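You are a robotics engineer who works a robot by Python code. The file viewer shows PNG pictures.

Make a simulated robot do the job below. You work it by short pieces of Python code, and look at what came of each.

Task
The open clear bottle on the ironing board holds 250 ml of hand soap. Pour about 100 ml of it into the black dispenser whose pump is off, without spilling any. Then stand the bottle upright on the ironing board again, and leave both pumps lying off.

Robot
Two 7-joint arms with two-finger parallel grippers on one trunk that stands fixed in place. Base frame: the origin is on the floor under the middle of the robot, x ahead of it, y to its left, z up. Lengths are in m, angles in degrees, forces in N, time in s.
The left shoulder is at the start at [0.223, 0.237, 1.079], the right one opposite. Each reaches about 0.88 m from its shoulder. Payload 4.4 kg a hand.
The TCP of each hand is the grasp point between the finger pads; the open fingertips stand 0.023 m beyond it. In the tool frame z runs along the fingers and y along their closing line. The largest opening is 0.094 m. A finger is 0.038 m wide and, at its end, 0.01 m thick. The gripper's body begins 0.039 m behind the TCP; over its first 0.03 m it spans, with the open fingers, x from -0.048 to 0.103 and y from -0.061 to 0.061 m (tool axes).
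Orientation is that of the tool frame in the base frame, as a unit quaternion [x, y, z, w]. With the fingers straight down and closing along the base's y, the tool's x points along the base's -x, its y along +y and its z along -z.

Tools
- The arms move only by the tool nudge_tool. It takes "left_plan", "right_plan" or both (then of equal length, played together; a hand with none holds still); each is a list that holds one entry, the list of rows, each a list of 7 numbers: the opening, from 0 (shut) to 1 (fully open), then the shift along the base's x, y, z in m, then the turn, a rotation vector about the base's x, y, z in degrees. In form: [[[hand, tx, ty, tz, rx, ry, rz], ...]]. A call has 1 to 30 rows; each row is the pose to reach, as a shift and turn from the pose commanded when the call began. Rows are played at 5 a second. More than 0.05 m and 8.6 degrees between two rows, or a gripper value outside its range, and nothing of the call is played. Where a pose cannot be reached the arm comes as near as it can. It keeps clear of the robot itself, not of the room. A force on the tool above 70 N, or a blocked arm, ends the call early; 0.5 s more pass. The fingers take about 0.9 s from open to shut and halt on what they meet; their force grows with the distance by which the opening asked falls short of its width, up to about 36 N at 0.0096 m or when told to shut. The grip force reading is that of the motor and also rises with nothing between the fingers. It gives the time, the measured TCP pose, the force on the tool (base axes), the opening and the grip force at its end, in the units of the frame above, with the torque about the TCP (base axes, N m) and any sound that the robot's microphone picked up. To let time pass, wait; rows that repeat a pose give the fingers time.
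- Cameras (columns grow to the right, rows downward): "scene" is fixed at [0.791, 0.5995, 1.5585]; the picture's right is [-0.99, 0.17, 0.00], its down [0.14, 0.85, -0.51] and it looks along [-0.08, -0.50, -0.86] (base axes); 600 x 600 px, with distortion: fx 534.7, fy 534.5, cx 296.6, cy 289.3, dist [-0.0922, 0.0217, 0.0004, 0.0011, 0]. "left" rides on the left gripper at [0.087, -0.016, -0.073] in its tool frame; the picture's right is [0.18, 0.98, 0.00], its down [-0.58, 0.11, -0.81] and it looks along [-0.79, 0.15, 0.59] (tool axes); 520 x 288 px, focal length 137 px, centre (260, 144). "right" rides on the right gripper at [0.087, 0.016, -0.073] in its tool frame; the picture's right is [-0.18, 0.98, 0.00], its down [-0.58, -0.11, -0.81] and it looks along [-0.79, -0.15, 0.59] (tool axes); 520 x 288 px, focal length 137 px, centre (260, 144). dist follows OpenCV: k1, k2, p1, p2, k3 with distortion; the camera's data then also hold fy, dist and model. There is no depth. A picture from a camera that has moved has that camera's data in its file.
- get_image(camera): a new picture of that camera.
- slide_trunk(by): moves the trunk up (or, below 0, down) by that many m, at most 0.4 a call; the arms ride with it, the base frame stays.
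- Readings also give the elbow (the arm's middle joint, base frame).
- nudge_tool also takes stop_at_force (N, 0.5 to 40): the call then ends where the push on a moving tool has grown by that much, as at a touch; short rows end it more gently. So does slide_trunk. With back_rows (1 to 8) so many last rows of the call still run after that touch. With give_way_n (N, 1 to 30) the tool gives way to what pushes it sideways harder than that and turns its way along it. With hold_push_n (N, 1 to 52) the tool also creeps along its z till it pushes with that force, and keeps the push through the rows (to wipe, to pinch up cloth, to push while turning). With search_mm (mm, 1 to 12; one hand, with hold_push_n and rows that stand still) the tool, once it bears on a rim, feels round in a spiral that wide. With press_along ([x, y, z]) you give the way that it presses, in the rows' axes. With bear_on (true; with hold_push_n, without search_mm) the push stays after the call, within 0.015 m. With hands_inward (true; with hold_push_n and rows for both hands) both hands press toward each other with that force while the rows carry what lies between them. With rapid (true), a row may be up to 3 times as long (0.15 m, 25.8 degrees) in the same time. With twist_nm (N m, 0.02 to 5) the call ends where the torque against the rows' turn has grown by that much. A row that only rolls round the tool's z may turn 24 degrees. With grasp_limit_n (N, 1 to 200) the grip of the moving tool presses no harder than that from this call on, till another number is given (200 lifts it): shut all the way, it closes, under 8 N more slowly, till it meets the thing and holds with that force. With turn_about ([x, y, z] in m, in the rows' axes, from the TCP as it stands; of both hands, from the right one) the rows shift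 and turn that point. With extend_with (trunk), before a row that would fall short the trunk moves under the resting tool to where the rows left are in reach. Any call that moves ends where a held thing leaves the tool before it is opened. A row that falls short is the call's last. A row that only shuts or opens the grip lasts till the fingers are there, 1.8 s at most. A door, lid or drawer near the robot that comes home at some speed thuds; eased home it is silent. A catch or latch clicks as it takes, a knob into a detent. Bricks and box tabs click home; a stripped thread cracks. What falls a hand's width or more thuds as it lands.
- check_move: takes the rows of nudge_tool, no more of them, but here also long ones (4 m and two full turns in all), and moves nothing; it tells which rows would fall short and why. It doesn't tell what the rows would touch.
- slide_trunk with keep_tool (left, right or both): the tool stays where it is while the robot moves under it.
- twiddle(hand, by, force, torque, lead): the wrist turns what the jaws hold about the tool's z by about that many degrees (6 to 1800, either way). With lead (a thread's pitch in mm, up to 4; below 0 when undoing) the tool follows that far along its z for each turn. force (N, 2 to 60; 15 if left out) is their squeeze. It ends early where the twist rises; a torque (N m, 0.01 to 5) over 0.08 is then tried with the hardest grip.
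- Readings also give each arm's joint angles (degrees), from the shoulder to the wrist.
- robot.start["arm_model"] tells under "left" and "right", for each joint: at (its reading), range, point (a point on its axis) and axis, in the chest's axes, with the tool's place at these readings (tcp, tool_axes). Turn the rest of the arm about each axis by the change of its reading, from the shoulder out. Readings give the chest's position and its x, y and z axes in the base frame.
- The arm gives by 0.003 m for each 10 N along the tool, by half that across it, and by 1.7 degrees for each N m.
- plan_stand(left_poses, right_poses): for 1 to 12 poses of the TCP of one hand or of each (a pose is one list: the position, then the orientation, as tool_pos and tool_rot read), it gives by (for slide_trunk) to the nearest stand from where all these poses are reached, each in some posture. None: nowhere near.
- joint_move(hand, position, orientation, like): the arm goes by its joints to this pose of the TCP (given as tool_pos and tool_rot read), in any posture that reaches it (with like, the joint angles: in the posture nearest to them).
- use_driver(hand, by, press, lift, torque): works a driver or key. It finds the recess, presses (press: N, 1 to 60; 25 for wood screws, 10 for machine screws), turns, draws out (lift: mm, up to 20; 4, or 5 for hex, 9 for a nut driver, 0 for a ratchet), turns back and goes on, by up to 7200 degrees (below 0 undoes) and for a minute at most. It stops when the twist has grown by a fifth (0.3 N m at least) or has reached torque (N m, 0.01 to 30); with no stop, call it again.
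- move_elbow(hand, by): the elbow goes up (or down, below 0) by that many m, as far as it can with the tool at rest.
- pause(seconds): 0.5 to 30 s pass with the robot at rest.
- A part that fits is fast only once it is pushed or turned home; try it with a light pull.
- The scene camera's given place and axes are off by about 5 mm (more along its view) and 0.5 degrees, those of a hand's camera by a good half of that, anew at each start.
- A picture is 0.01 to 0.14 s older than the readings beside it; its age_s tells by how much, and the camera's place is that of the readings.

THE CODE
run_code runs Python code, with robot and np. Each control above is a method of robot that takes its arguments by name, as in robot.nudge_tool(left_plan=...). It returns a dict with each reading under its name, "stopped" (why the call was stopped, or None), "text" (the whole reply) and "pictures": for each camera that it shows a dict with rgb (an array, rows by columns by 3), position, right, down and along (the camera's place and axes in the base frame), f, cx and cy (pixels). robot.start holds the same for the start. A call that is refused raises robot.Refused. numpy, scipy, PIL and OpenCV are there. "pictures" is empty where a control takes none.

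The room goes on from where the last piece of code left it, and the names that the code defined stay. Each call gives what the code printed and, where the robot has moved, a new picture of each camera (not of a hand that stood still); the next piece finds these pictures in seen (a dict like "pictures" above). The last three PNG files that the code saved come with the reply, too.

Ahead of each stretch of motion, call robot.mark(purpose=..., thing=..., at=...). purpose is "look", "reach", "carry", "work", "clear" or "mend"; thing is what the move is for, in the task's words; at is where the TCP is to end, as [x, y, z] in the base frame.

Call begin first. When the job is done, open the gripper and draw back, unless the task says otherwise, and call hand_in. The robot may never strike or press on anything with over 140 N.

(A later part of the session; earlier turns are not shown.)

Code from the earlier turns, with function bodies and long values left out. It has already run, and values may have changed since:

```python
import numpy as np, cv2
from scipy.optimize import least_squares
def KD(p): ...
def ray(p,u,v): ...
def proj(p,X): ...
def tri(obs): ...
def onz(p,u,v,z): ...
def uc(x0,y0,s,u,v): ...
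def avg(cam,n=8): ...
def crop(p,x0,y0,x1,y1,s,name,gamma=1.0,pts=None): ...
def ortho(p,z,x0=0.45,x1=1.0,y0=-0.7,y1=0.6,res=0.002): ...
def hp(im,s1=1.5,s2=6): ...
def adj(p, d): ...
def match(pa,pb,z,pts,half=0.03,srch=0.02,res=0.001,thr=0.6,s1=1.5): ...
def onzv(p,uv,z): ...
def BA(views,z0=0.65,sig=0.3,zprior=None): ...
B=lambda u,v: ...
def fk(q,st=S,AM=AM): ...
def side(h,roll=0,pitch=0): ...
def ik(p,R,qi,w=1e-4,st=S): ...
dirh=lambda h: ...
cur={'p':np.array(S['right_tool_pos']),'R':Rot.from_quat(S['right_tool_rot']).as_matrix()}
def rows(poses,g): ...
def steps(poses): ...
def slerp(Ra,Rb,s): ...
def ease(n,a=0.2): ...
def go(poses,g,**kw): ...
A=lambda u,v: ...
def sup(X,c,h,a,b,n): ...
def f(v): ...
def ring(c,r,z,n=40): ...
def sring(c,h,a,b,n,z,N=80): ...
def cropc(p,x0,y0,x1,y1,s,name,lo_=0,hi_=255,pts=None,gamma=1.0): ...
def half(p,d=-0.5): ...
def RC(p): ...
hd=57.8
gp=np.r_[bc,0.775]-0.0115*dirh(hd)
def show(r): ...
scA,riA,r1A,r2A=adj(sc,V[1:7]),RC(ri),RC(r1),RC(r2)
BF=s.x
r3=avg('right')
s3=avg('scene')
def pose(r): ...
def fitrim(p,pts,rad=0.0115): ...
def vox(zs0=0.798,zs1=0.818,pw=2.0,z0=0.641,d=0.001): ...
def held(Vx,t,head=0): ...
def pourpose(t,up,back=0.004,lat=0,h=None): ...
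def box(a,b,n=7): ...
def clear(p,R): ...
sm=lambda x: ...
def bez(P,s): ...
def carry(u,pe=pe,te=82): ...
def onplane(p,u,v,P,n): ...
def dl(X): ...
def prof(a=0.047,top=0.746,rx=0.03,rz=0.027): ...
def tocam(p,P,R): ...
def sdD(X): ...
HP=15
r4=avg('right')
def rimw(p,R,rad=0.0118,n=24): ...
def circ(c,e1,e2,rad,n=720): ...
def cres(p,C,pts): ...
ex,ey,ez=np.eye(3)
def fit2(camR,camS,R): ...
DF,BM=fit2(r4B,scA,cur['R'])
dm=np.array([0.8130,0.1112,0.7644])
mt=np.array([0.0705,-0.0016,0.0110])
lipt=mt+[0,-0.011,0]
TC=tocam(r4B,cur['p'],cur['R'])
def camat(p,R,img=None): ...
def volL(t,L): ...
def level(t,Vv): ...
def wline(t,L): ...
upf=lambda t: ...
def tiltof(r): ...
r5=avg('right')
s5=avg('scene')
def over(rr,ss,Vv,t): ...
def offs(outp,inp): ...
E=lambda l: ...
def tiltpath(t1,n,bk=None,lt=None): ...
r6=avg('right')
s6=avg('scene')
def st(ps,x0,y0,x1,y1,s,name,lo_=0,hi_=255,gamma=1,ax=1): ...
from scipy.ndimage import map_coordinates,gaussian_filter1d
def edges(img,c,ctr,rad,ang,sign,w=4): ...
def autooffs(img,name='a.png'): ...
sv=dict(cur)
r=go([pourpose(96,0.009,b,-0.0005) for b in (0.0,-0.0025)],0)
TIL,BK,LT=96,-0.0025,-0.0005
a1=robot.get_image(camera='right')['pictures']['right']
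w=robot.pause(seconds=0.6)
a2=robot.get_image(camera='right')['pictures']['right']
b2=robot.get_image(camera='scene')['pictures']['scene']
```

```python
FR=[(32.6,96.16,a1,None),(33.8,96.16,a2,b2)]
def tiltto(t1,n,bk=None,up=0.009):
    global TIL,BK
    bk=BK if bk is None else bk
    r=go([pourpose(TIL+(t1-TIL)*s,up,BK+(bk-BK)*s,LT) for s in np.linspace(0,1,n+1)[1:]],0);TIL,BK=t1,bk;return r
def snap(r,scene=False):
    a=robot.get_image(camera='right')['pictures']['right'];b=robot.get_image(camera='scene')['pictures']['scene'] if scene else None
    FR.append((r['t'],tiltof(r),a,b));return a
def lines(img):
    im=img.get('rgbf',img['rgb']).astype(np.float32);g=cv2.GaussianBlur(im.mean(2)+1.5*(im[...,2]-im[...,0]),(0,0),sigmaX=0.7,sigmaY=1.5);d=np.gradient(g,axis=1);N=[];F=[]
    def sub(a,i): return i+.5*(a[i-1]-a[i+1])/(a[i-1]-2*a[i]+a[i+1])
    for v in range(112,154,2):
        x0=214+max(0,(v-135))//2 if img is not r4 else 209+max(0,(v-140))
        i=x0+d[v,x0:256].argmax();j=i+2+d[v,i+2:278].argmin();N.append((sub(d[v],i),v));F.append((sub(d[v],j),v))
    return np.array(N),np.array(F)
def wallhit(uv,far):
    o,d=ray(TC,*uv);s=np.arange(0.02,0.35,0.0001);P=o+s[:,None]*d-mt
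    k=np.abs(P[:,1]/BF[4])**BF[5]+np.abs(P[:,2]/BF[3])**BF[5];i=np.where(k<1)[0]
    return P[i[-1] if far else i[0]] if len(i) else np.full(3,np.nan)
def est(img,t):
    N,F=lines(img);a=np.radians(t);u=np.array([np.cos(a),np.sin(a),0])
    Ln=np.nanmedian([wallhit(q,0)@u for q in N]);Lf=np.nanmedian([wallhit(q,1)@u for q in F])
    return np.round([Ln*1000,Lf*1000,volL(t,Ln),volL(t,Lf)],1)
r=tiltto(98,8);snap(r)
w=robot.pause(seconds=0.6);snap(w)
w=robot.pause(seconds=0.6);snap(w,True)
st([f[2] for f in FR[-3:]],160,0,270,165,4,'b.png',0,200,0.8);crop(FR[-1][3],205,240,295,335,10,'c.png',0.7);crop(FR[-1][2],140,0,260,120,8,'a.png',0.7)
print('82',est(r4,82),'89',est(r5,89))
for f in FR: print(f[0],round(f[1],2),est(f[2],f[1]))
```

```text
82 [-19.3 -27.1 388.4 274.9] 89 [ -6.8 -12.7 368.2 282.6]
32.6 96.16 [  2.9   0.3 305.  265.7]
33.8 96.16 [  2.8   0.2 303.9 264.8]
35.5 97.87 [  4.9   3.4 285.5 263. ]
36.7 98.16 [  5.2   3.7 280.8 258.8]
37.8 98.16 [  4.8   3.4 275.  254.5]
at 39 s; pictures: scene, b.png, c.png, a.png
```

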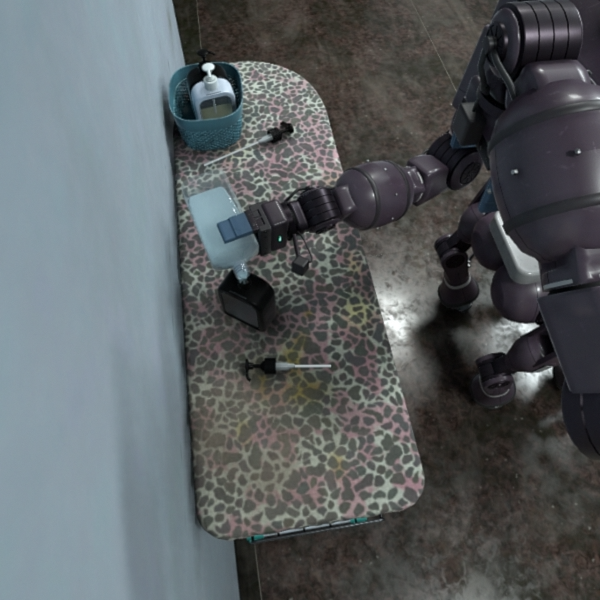

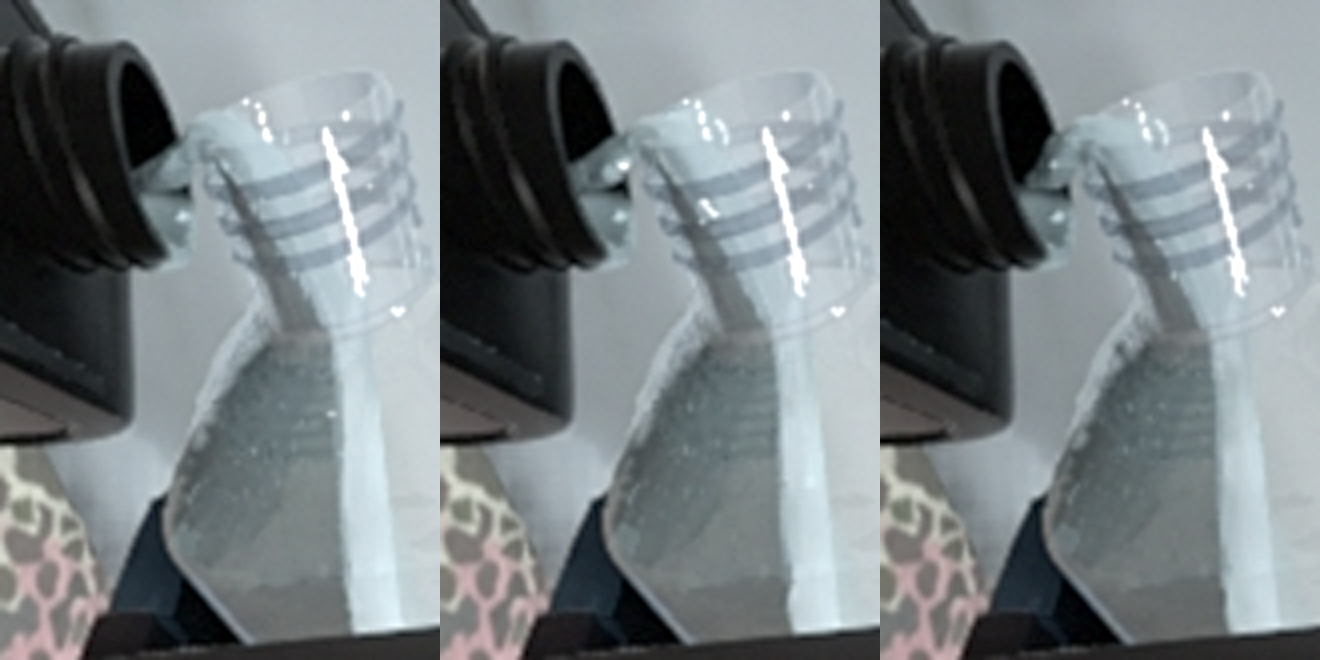

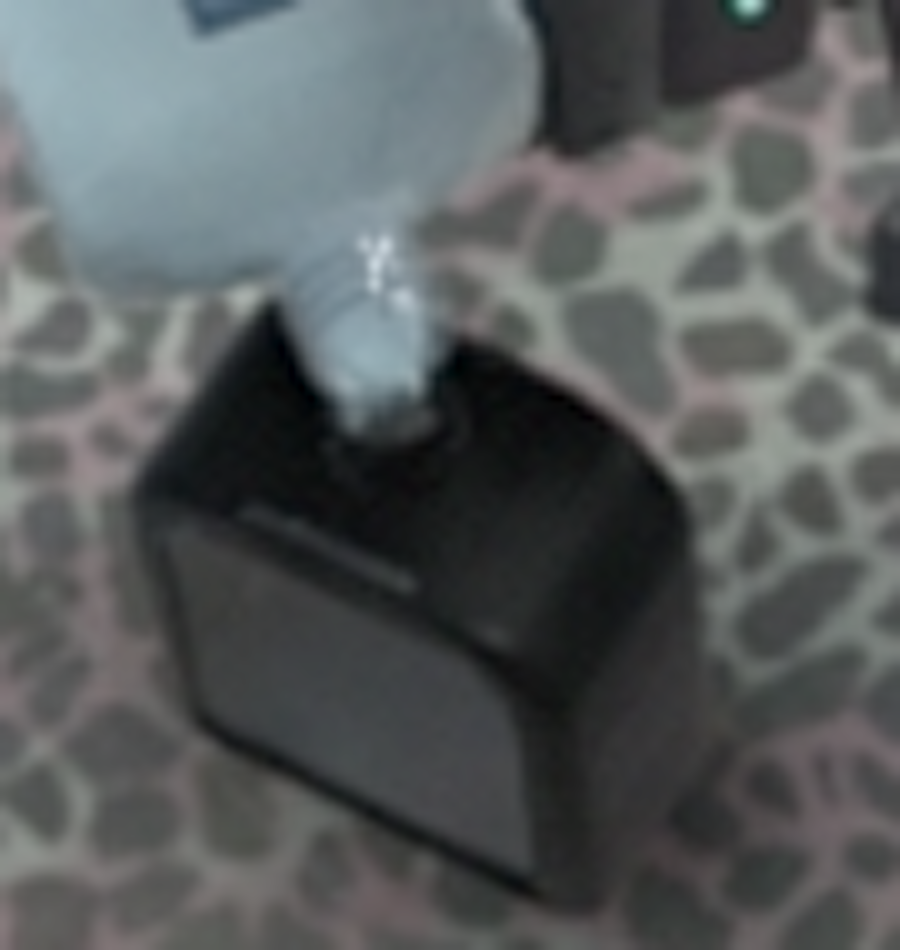

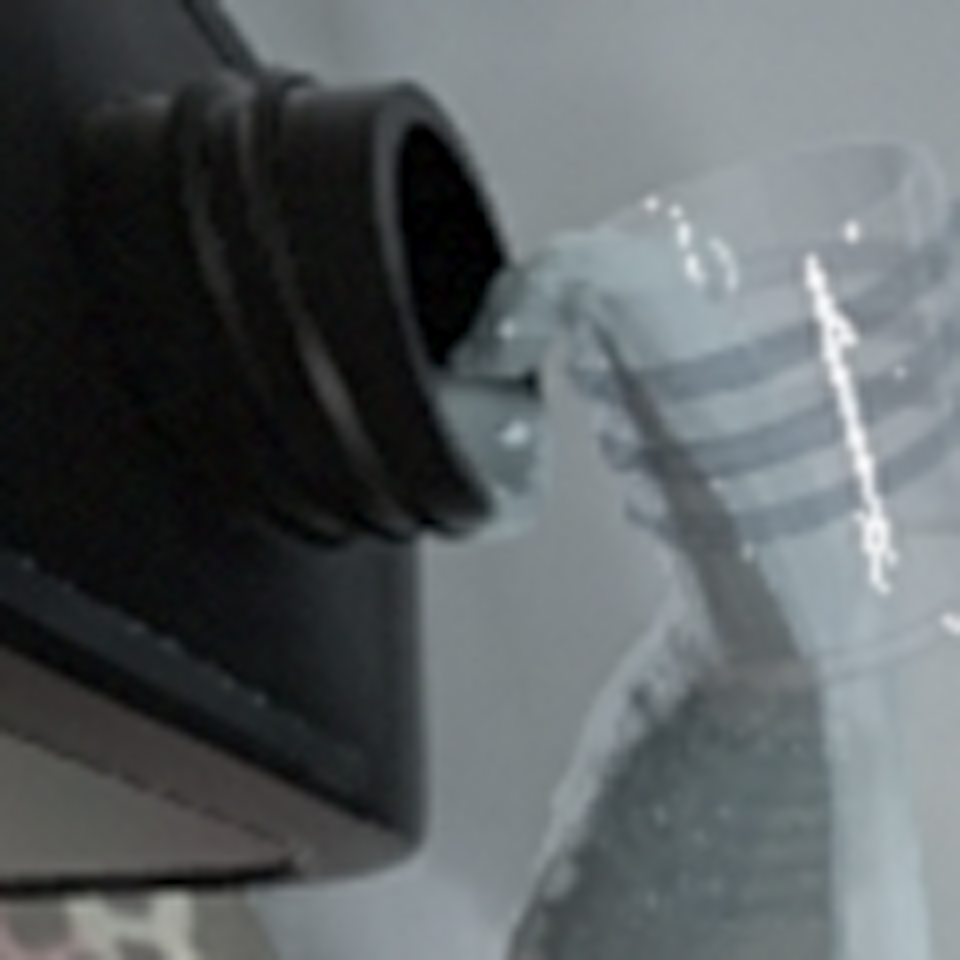

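```python
n0=len(FR)
for t1 in (98.8,99.5,100.1):
    r=tiltto(t1,9,-0.0035);a=snap(r,t1>100);e=est(a,tiltof(r));print(r['t'],round(tiltof(r),2),e,r['right_wrist_force'],r['right_tool_pos'],cur['p'],r['stopped'])
    if e[3]<205: break
b=FR[-1][3] or robot.get_image(camera='scene')['pictures']['scene']
st([f[2] for f in FR[n0:]],160,0,270,165,4,'b.png',0,200,0.8);crop(b,180,165,295,335,6,'c.png',0.7);crop(FR[-1][2],0,0,260,130,5,'a.png',0.6)
```

```text
44.0 99.02 [  4.8   3.6 250.5 232.3] [-0.3, 0.5, -3.0] [0.8194, 0.0462, 0.795] [0.8185 0.0462 0.7966] None
46.5 99.35 [  5.2   3.9 247.  227.8] [-0.4, 0.3, -2.2] [0.8185, 0.0467, 0.7975] [0.8184 0.0464 0.7975] None
49.0 99.95 [  5.5   4.  234.2 212.9] [0.7, -0.2, -2.2] [0.8179, 0.0455, 0.798] [0.8184 0.0467 0.7982] None
at 50 s; pictures: scene, b.png, c.png, a.png
```

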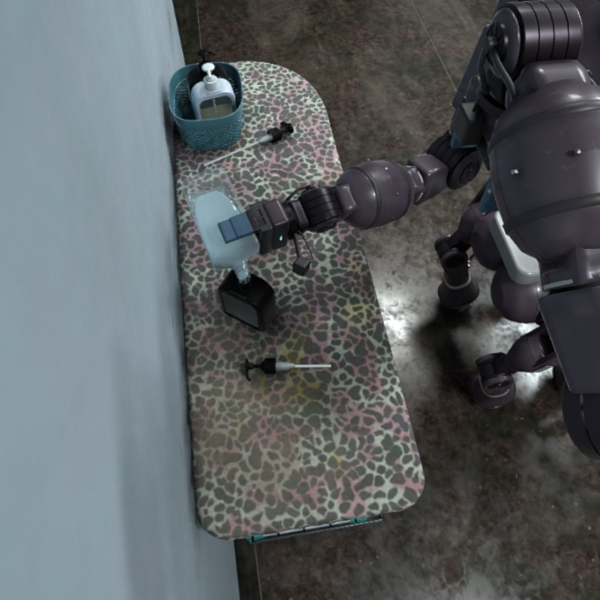

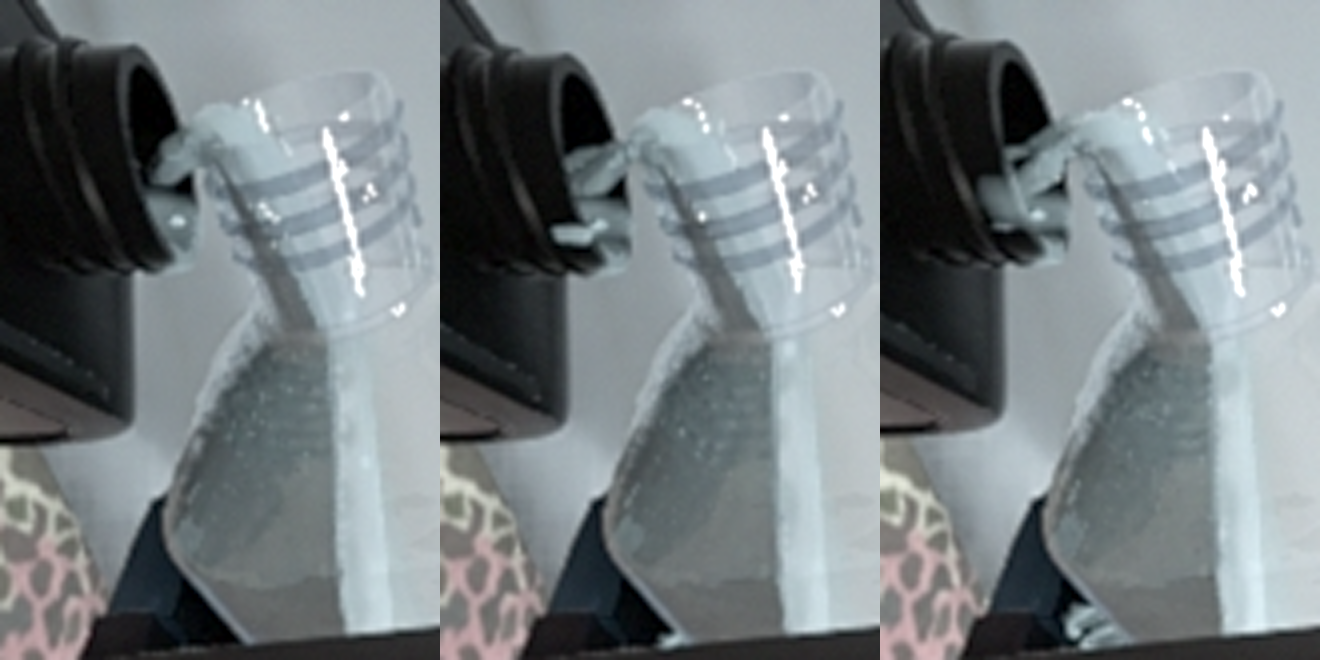

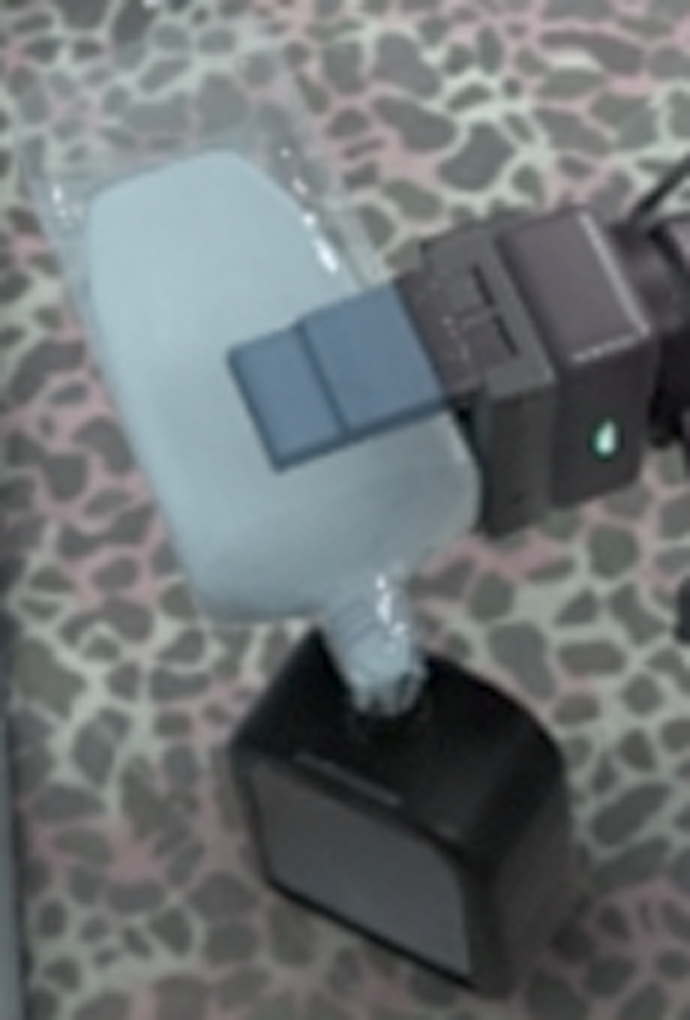

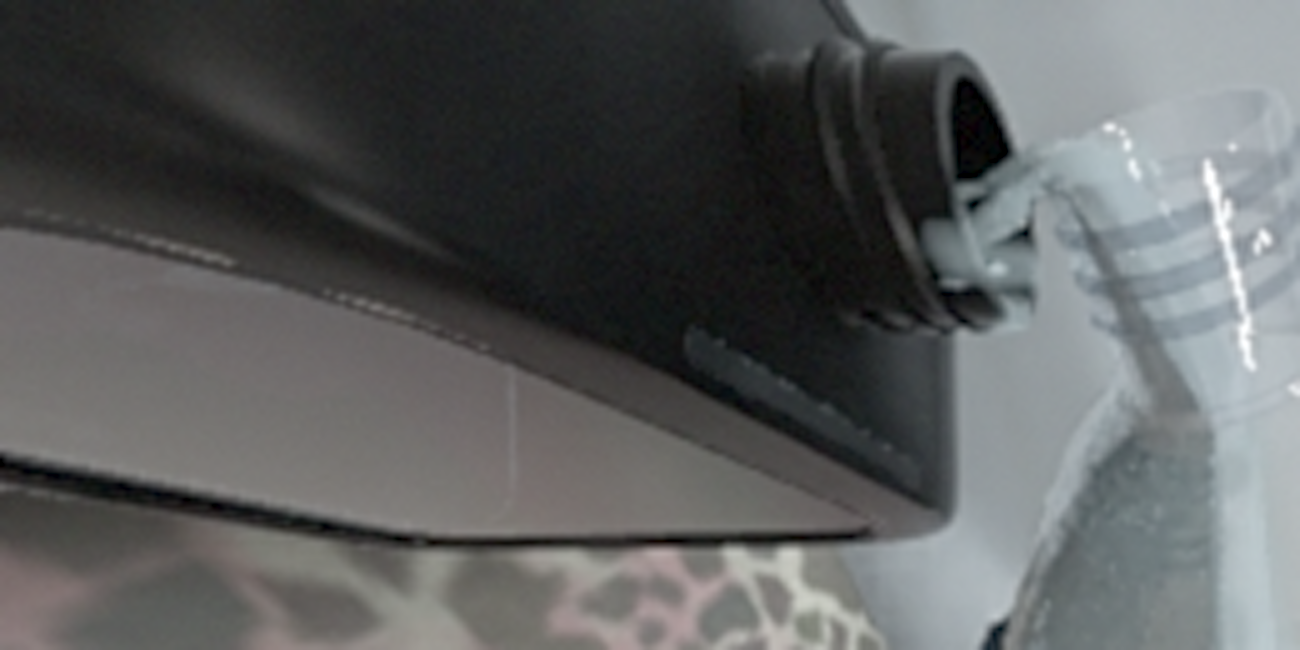

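```python
LT=0.0015
r=tiltto(100.4,3,-0.0045);a=snap(r,True);e=est(a,tiltof(r));print(r['t'],round(tiltof(r),2),e,r['right_wrist_force'],r['right_tool_pos'],cur['p'],r['stopped'])
st([f[2] for f in FR[-3:]],180,125,240,185,7,'b.png',0,200,0.7);crop(FR[-1][3],180,165,295,335,6,'c.png',0.7);crop(a,140,0,270,120,8,'a.png',0.7)
```

```text
53.8 100.37 [  5.2   3.7 218.9 197.1] [-0.4, 0.0, -2.3] [0.8206, 0.047, 0.7977] [0.82   0.0483 0.7985] None
at 55 s; pictures: scene, b.png, c.png, a.png
```

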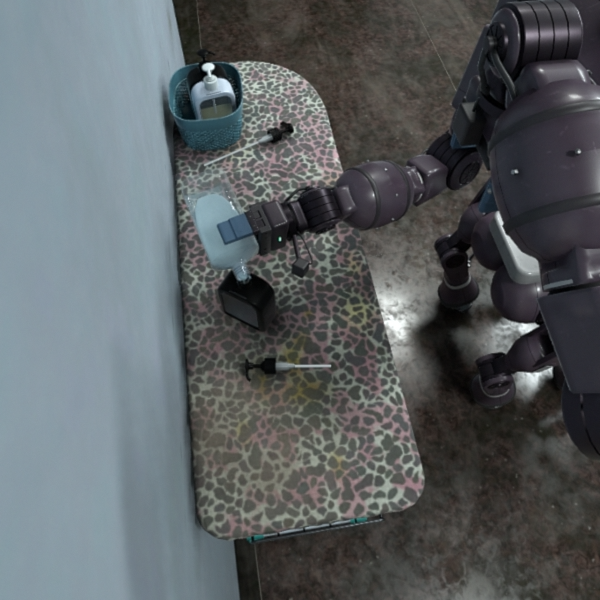

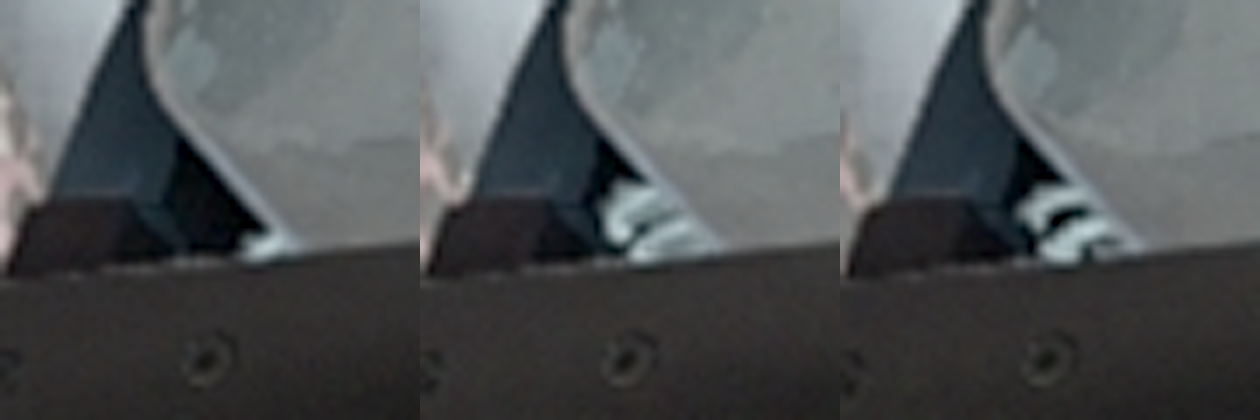

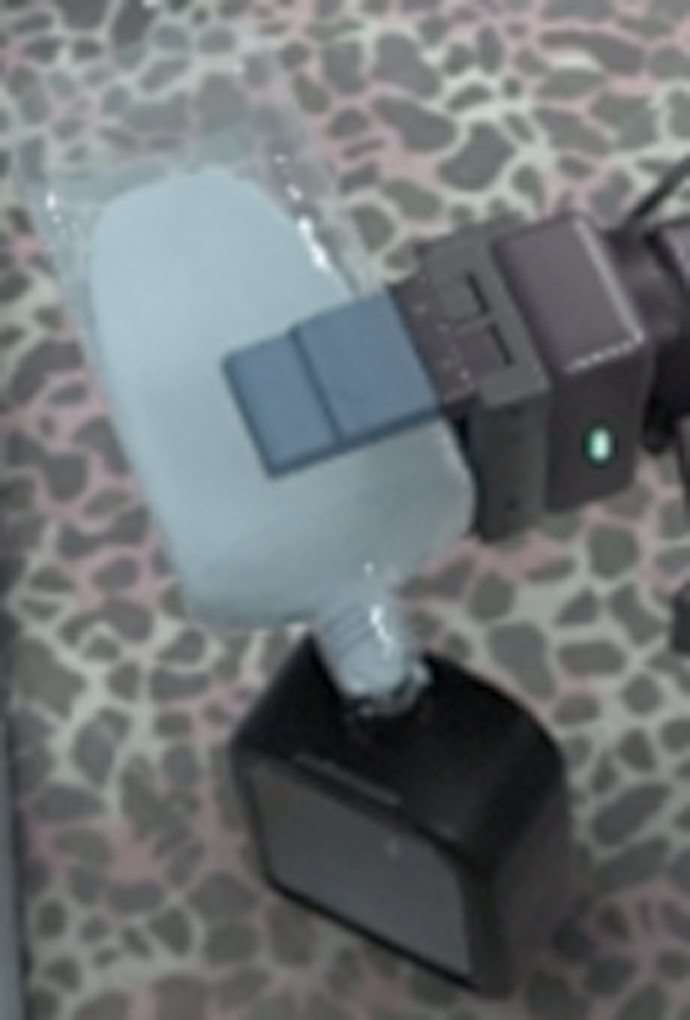

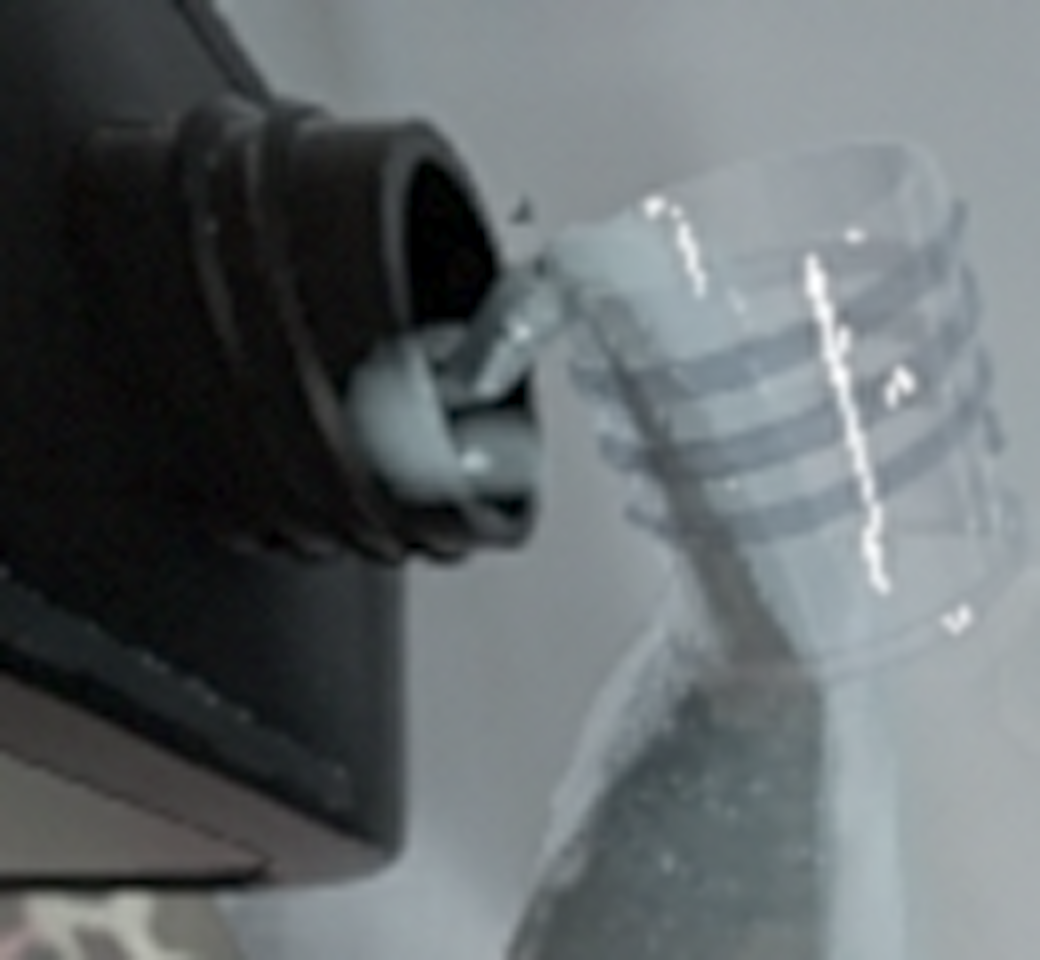

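```python
n0=len(FR)
r=tiltto(101.3,8);a=snap(r);e=est(a,tiltof(r));print(r['t'],round(tiltof(r),2),e)
if e[3]>181:
    n=int(np.clip((e[3]-181)/3.3*5,2,10));r=tiltto(101.3+0.04*n,n);a=snap(r);e=est(a,tiltof(r));print(r['t'],round(tiltof(r),2),e)
upb=lambda t:float(np.interp(t,[82,89,94,98],[.028,.017,.0115,.009]))
ts=[TIL+(89-TIL)*s for s in ease(10,0.25)]
path=[pourpose(t,upb(t),BK,LT) for t in ts]
assert min(clear(*p)[:2].min() for p in path)>4
r=go(path,0);TIL=89;snap(r)
w=robot.pause(seconds=3);a=snap(w,True);show(w);print(tiltof(w),est(a,tiltof(w)))
st([f[2] for f in FR[-3:]],160,0,270,165,4,'b.png',0,200,0.8);crop(FR[-1][3],180,165,295,335,6,'c.png',0.7);crop(a,0,0,320,170,4,'a.png',0.6)
```

```text
60.0 101.34 [  5.3   4.2 194.7 181.3]
61.4 101.15 [  4.9   3.6 194.1 177.5]
t: 67.7
right_tool_pos: [0.8201, 0.0437, 0.7927]
right_tool_rot: [0.435, 0.556, 0.565, 0.426]
right_wrist_force: [-0.2, -0.7, -1.9]
right_mean force: [-0.07, 0.09, -2.0]
right_torque: [0.07, 0.07, -0.02]
right_finger_gap: 0.0685
right_gripper_force: 17.3
right_joint angles: [56.6, -10.4, -3.1, 82.7, -30.4, -15.0, 110.0]
right_elbow: [0.345, -0.1204, 0.7383]
chest position: [0.1753, -0.0003, 1.0806] | stopped None
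88.9769439475322 [-13.3 -21.1 274.4 161.8]
at 68 s; pictures: scene, right, b.png, c.png, a.png
```

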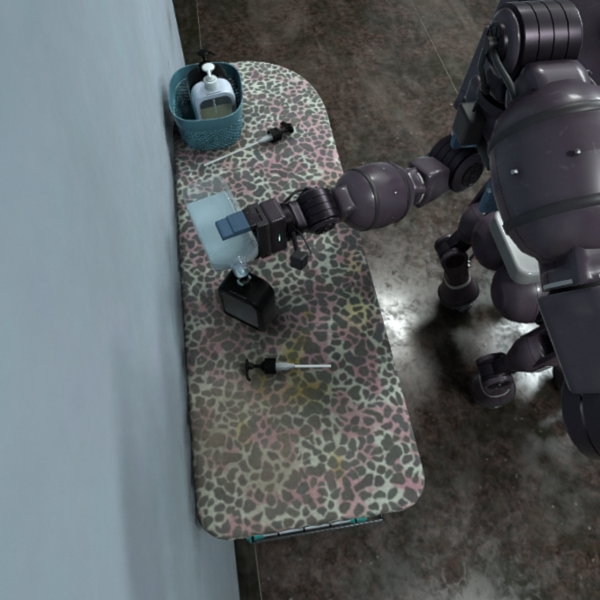

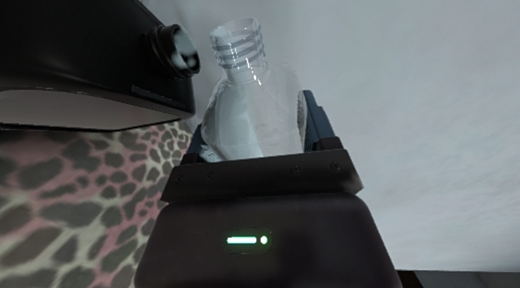

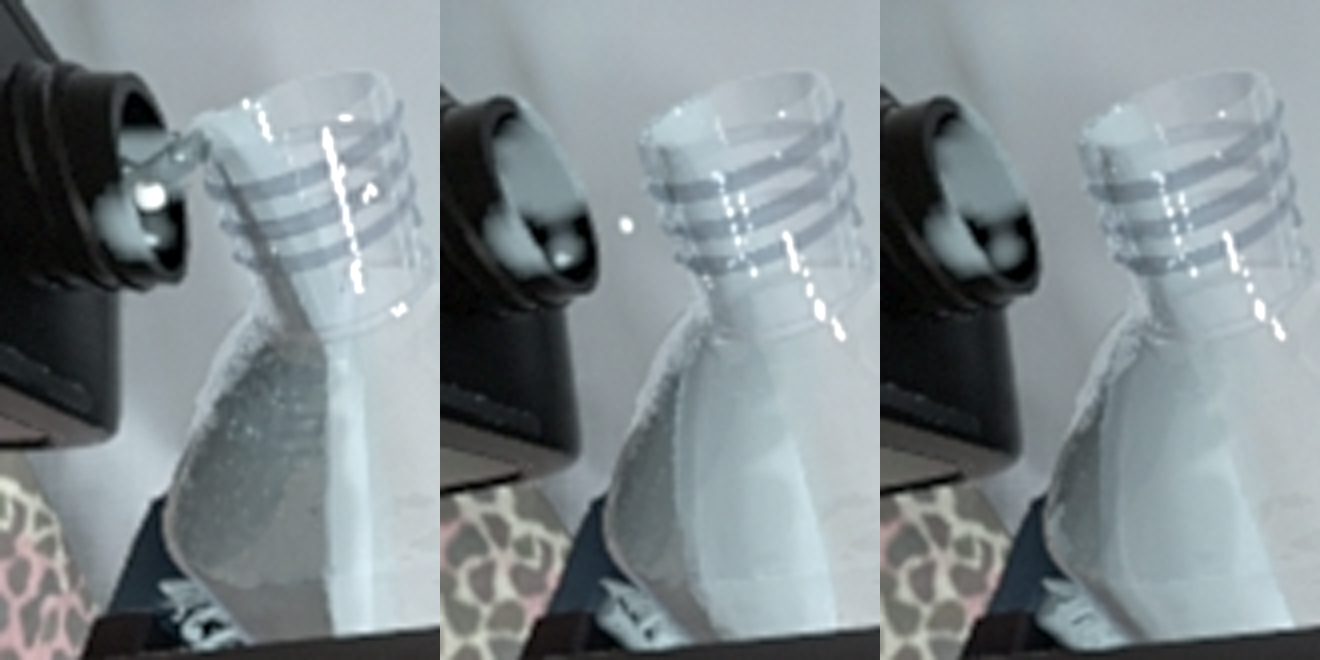

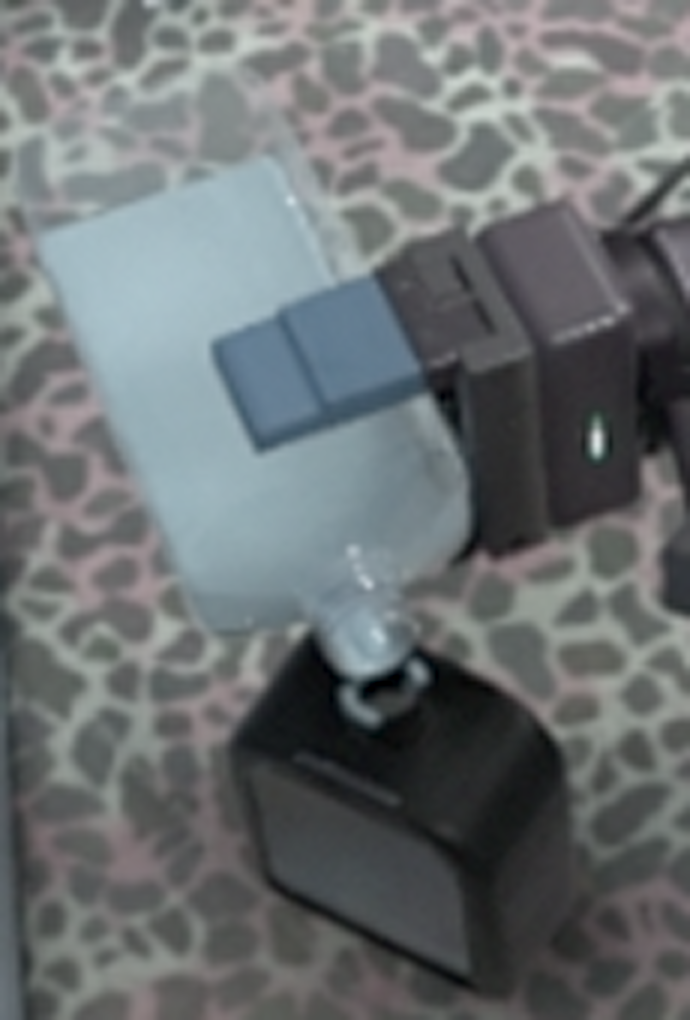

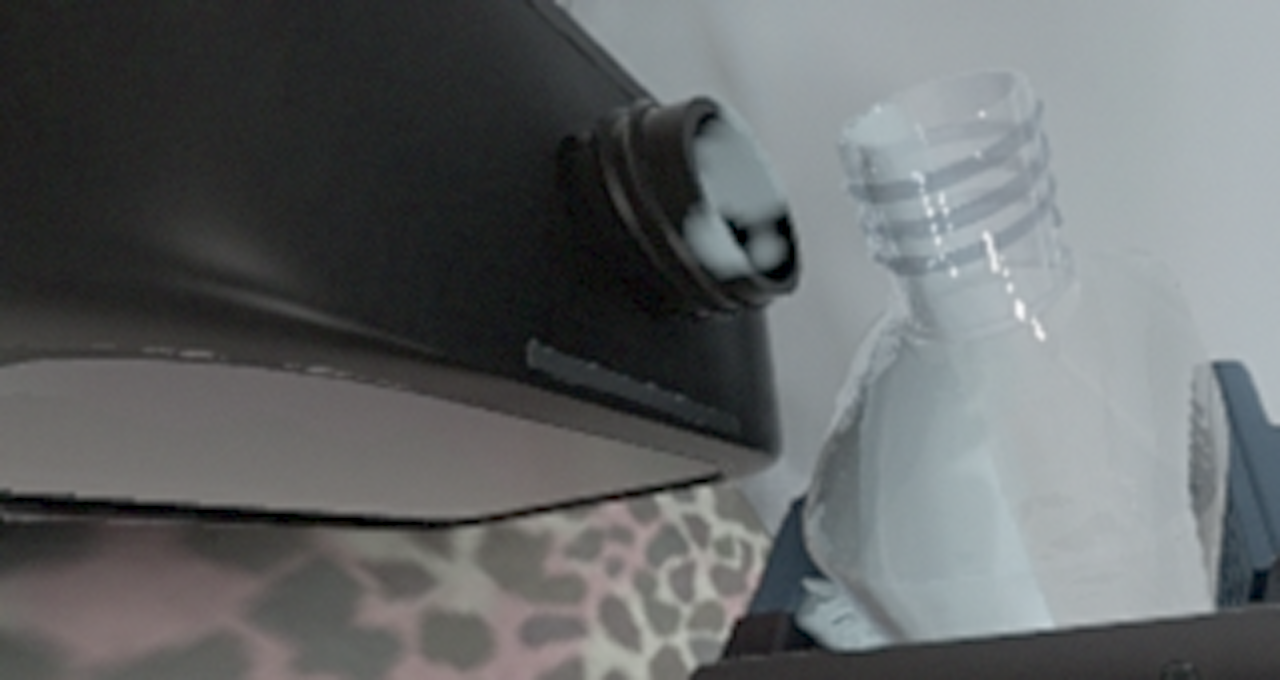

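```python
r7=avg('right',12);s7=avg('scene',16);l7=avg('left',8)
st([r5,r7],180,60,290,170,6,'a.png',0,200,0.8)
st([s5,s7],212,262,282,335,9,'b.png',20,110,1)
st([r5,r7],0,60,220,288,3,'c.png',0,180,0.8)
print(est(r7,89))
```

```text
[-13.1 -21.1 276.1 161.7]
at 68 s; pictures: a.png, b.png, c.png
```

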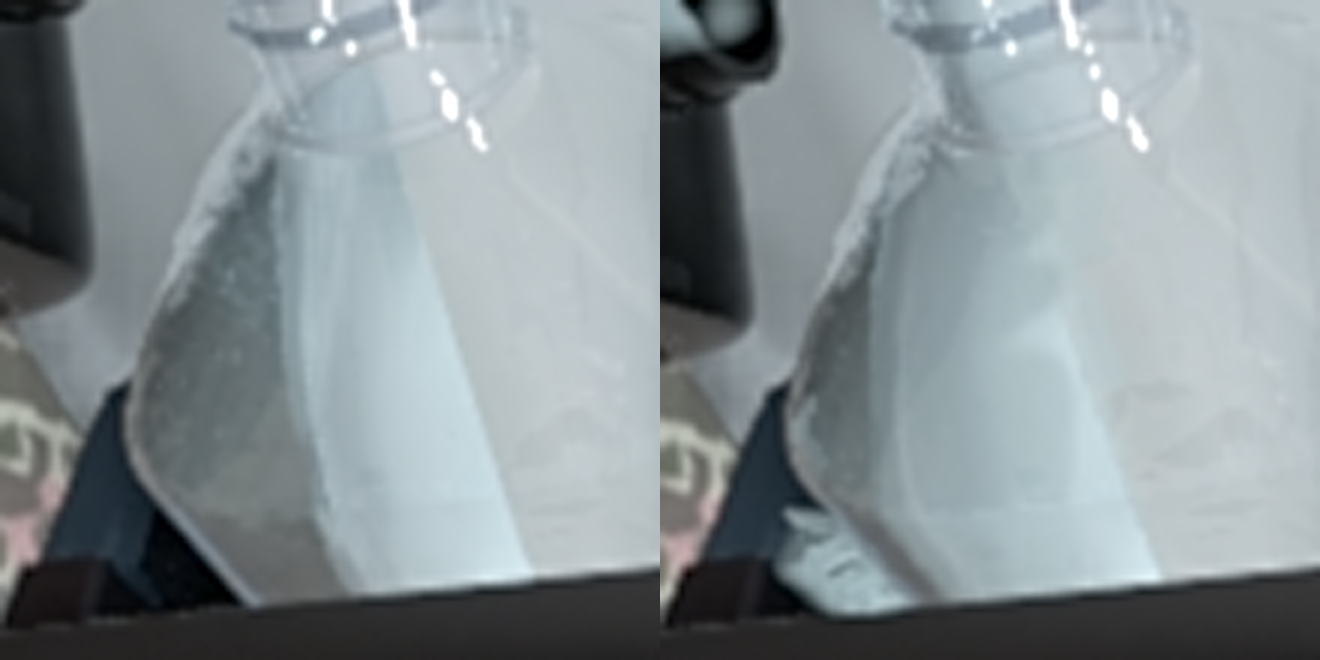

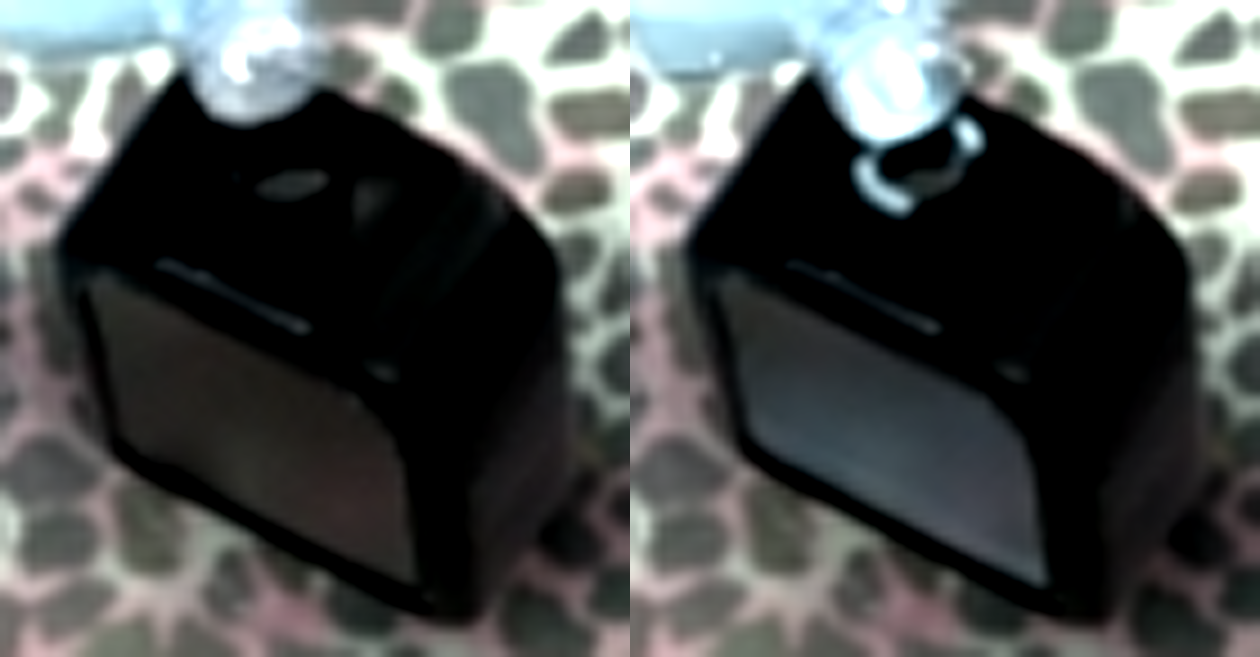

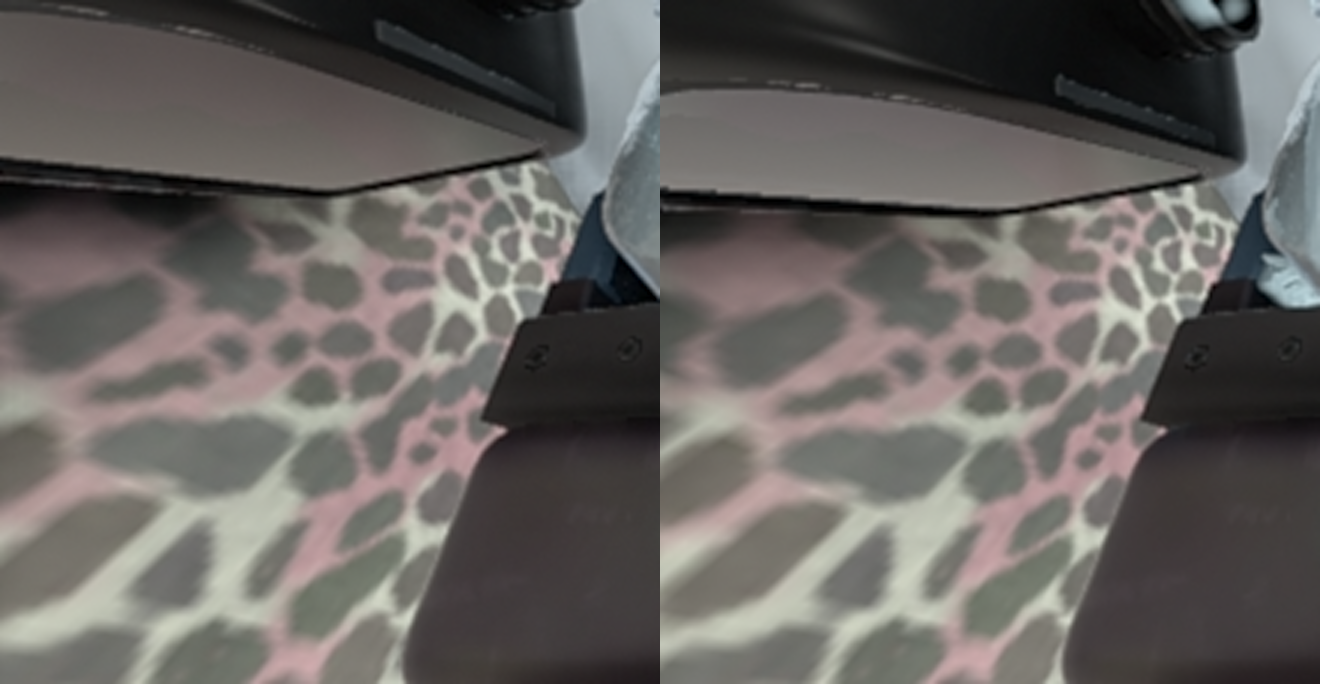

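```python
pa=cur['p'].copy();pz=gp+[0,0,0.004]
def back(u):
    p=bez([pa,pa+[-0.003,-0.035,0.03],pz+[0,0,0.055],pz],sm(u)*0.7+0.3*u)
    return p,side(HP+(hd-HP)*sm((u-0.35)/0.55),89*(1-sm(u/0.8)))
path=[back(u) for u in np.linspace(0,1,31)[1:]]
cl=np.array([clear(*p) for p in path]);print(clear(cur['p'],cur['R']),cl.min(0),steps(path))
assert cl[:,:2].min()>5 and cl[:,3].min()>25
c=robot.check_move(right_plan=rows(path,0))['text'];print(c);assert 'every row is in reach' in c
robot.mark(purpose='carry',thing='open clear bottle',at=[float(x) for x in gp])
r=go(path,0);show(r)
assert r['stopped'] is None and tiltof(r)<1.5
r=go([(pz-[0,0,d],side(hd)) for d in (0.0015,0.003,0.004,0.005,0.0055)],0,stop_at_force=3);show(r)
r8=avg('right',10);s8=avg('scene',12)
st([r3,r8],180,0,330,170,4,'a.png',0,220,0.8)
st([s3,s8],180,155,290,335,6,'b.png',0,220,0.8)
```

```text
[  9.4   5.4 115.6  39.8] [11.1  6.9  7.  38.8] (np.float64(0.007672486594894797), np.float64(6.0526682249329316))
every row is in reach
t: 74.0
right_tool_pos: [0.8401, -0.0815, 0.7783]
right_tool_rot: [0.619, 0.344, 0.618, -0.342]
right_wrist_force: [0.0, -0.1, -2.5]
right_torque: [0.0, 0.0, 0.0]
right_finger_gap: 0.0685
right_gripper_force: 17.4
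right_joint angles: [61.8, 26.4, -13.8, 74.1, 110.6, -36.1, 99.5]
right_elbow: [0.4274, -0.3329, 0.7712]
right joints allow a turn about the tool's z of: [100.0, -270.0]
chest position: [0.1757, 0.0009, 1.0788] | stopped None
t: 76.0
right_tool_pos: [0.8394, -0.0809, 0.7733]
right_tool_rot: [0.619, 0.342, 0.619, -0.341]
right_wrist_force: [0.5, -0.5, 1.2]
right_torque: [-0.03, -0.01, 0.01]
right_finger_gap: 0.0685
right_gripper_force: 17.8
right_joint angles: [61.7, 26.0, -13.5, 73.5, 110.8, -36.5, 98.6]
right_elbow: [0.4271, -0.3322, 0.7725]
right joints allow a turn about the tool's z of: [100.0, -270.0]
chest position: [0.1754, 0.0008, 1.0789]
stopped in row 5 (right hand): the force on the tool changed by as much as was asked; the commanded pose now lies on the row's line, as far along as the tool got | stopped stopped in row 5 (right hand): the force on the tool changed by as much as was asked; the commanded pose now lies on the row's line, as far along as the tool got
at 76 s; pictures: scene, right, a.png, b.png
```

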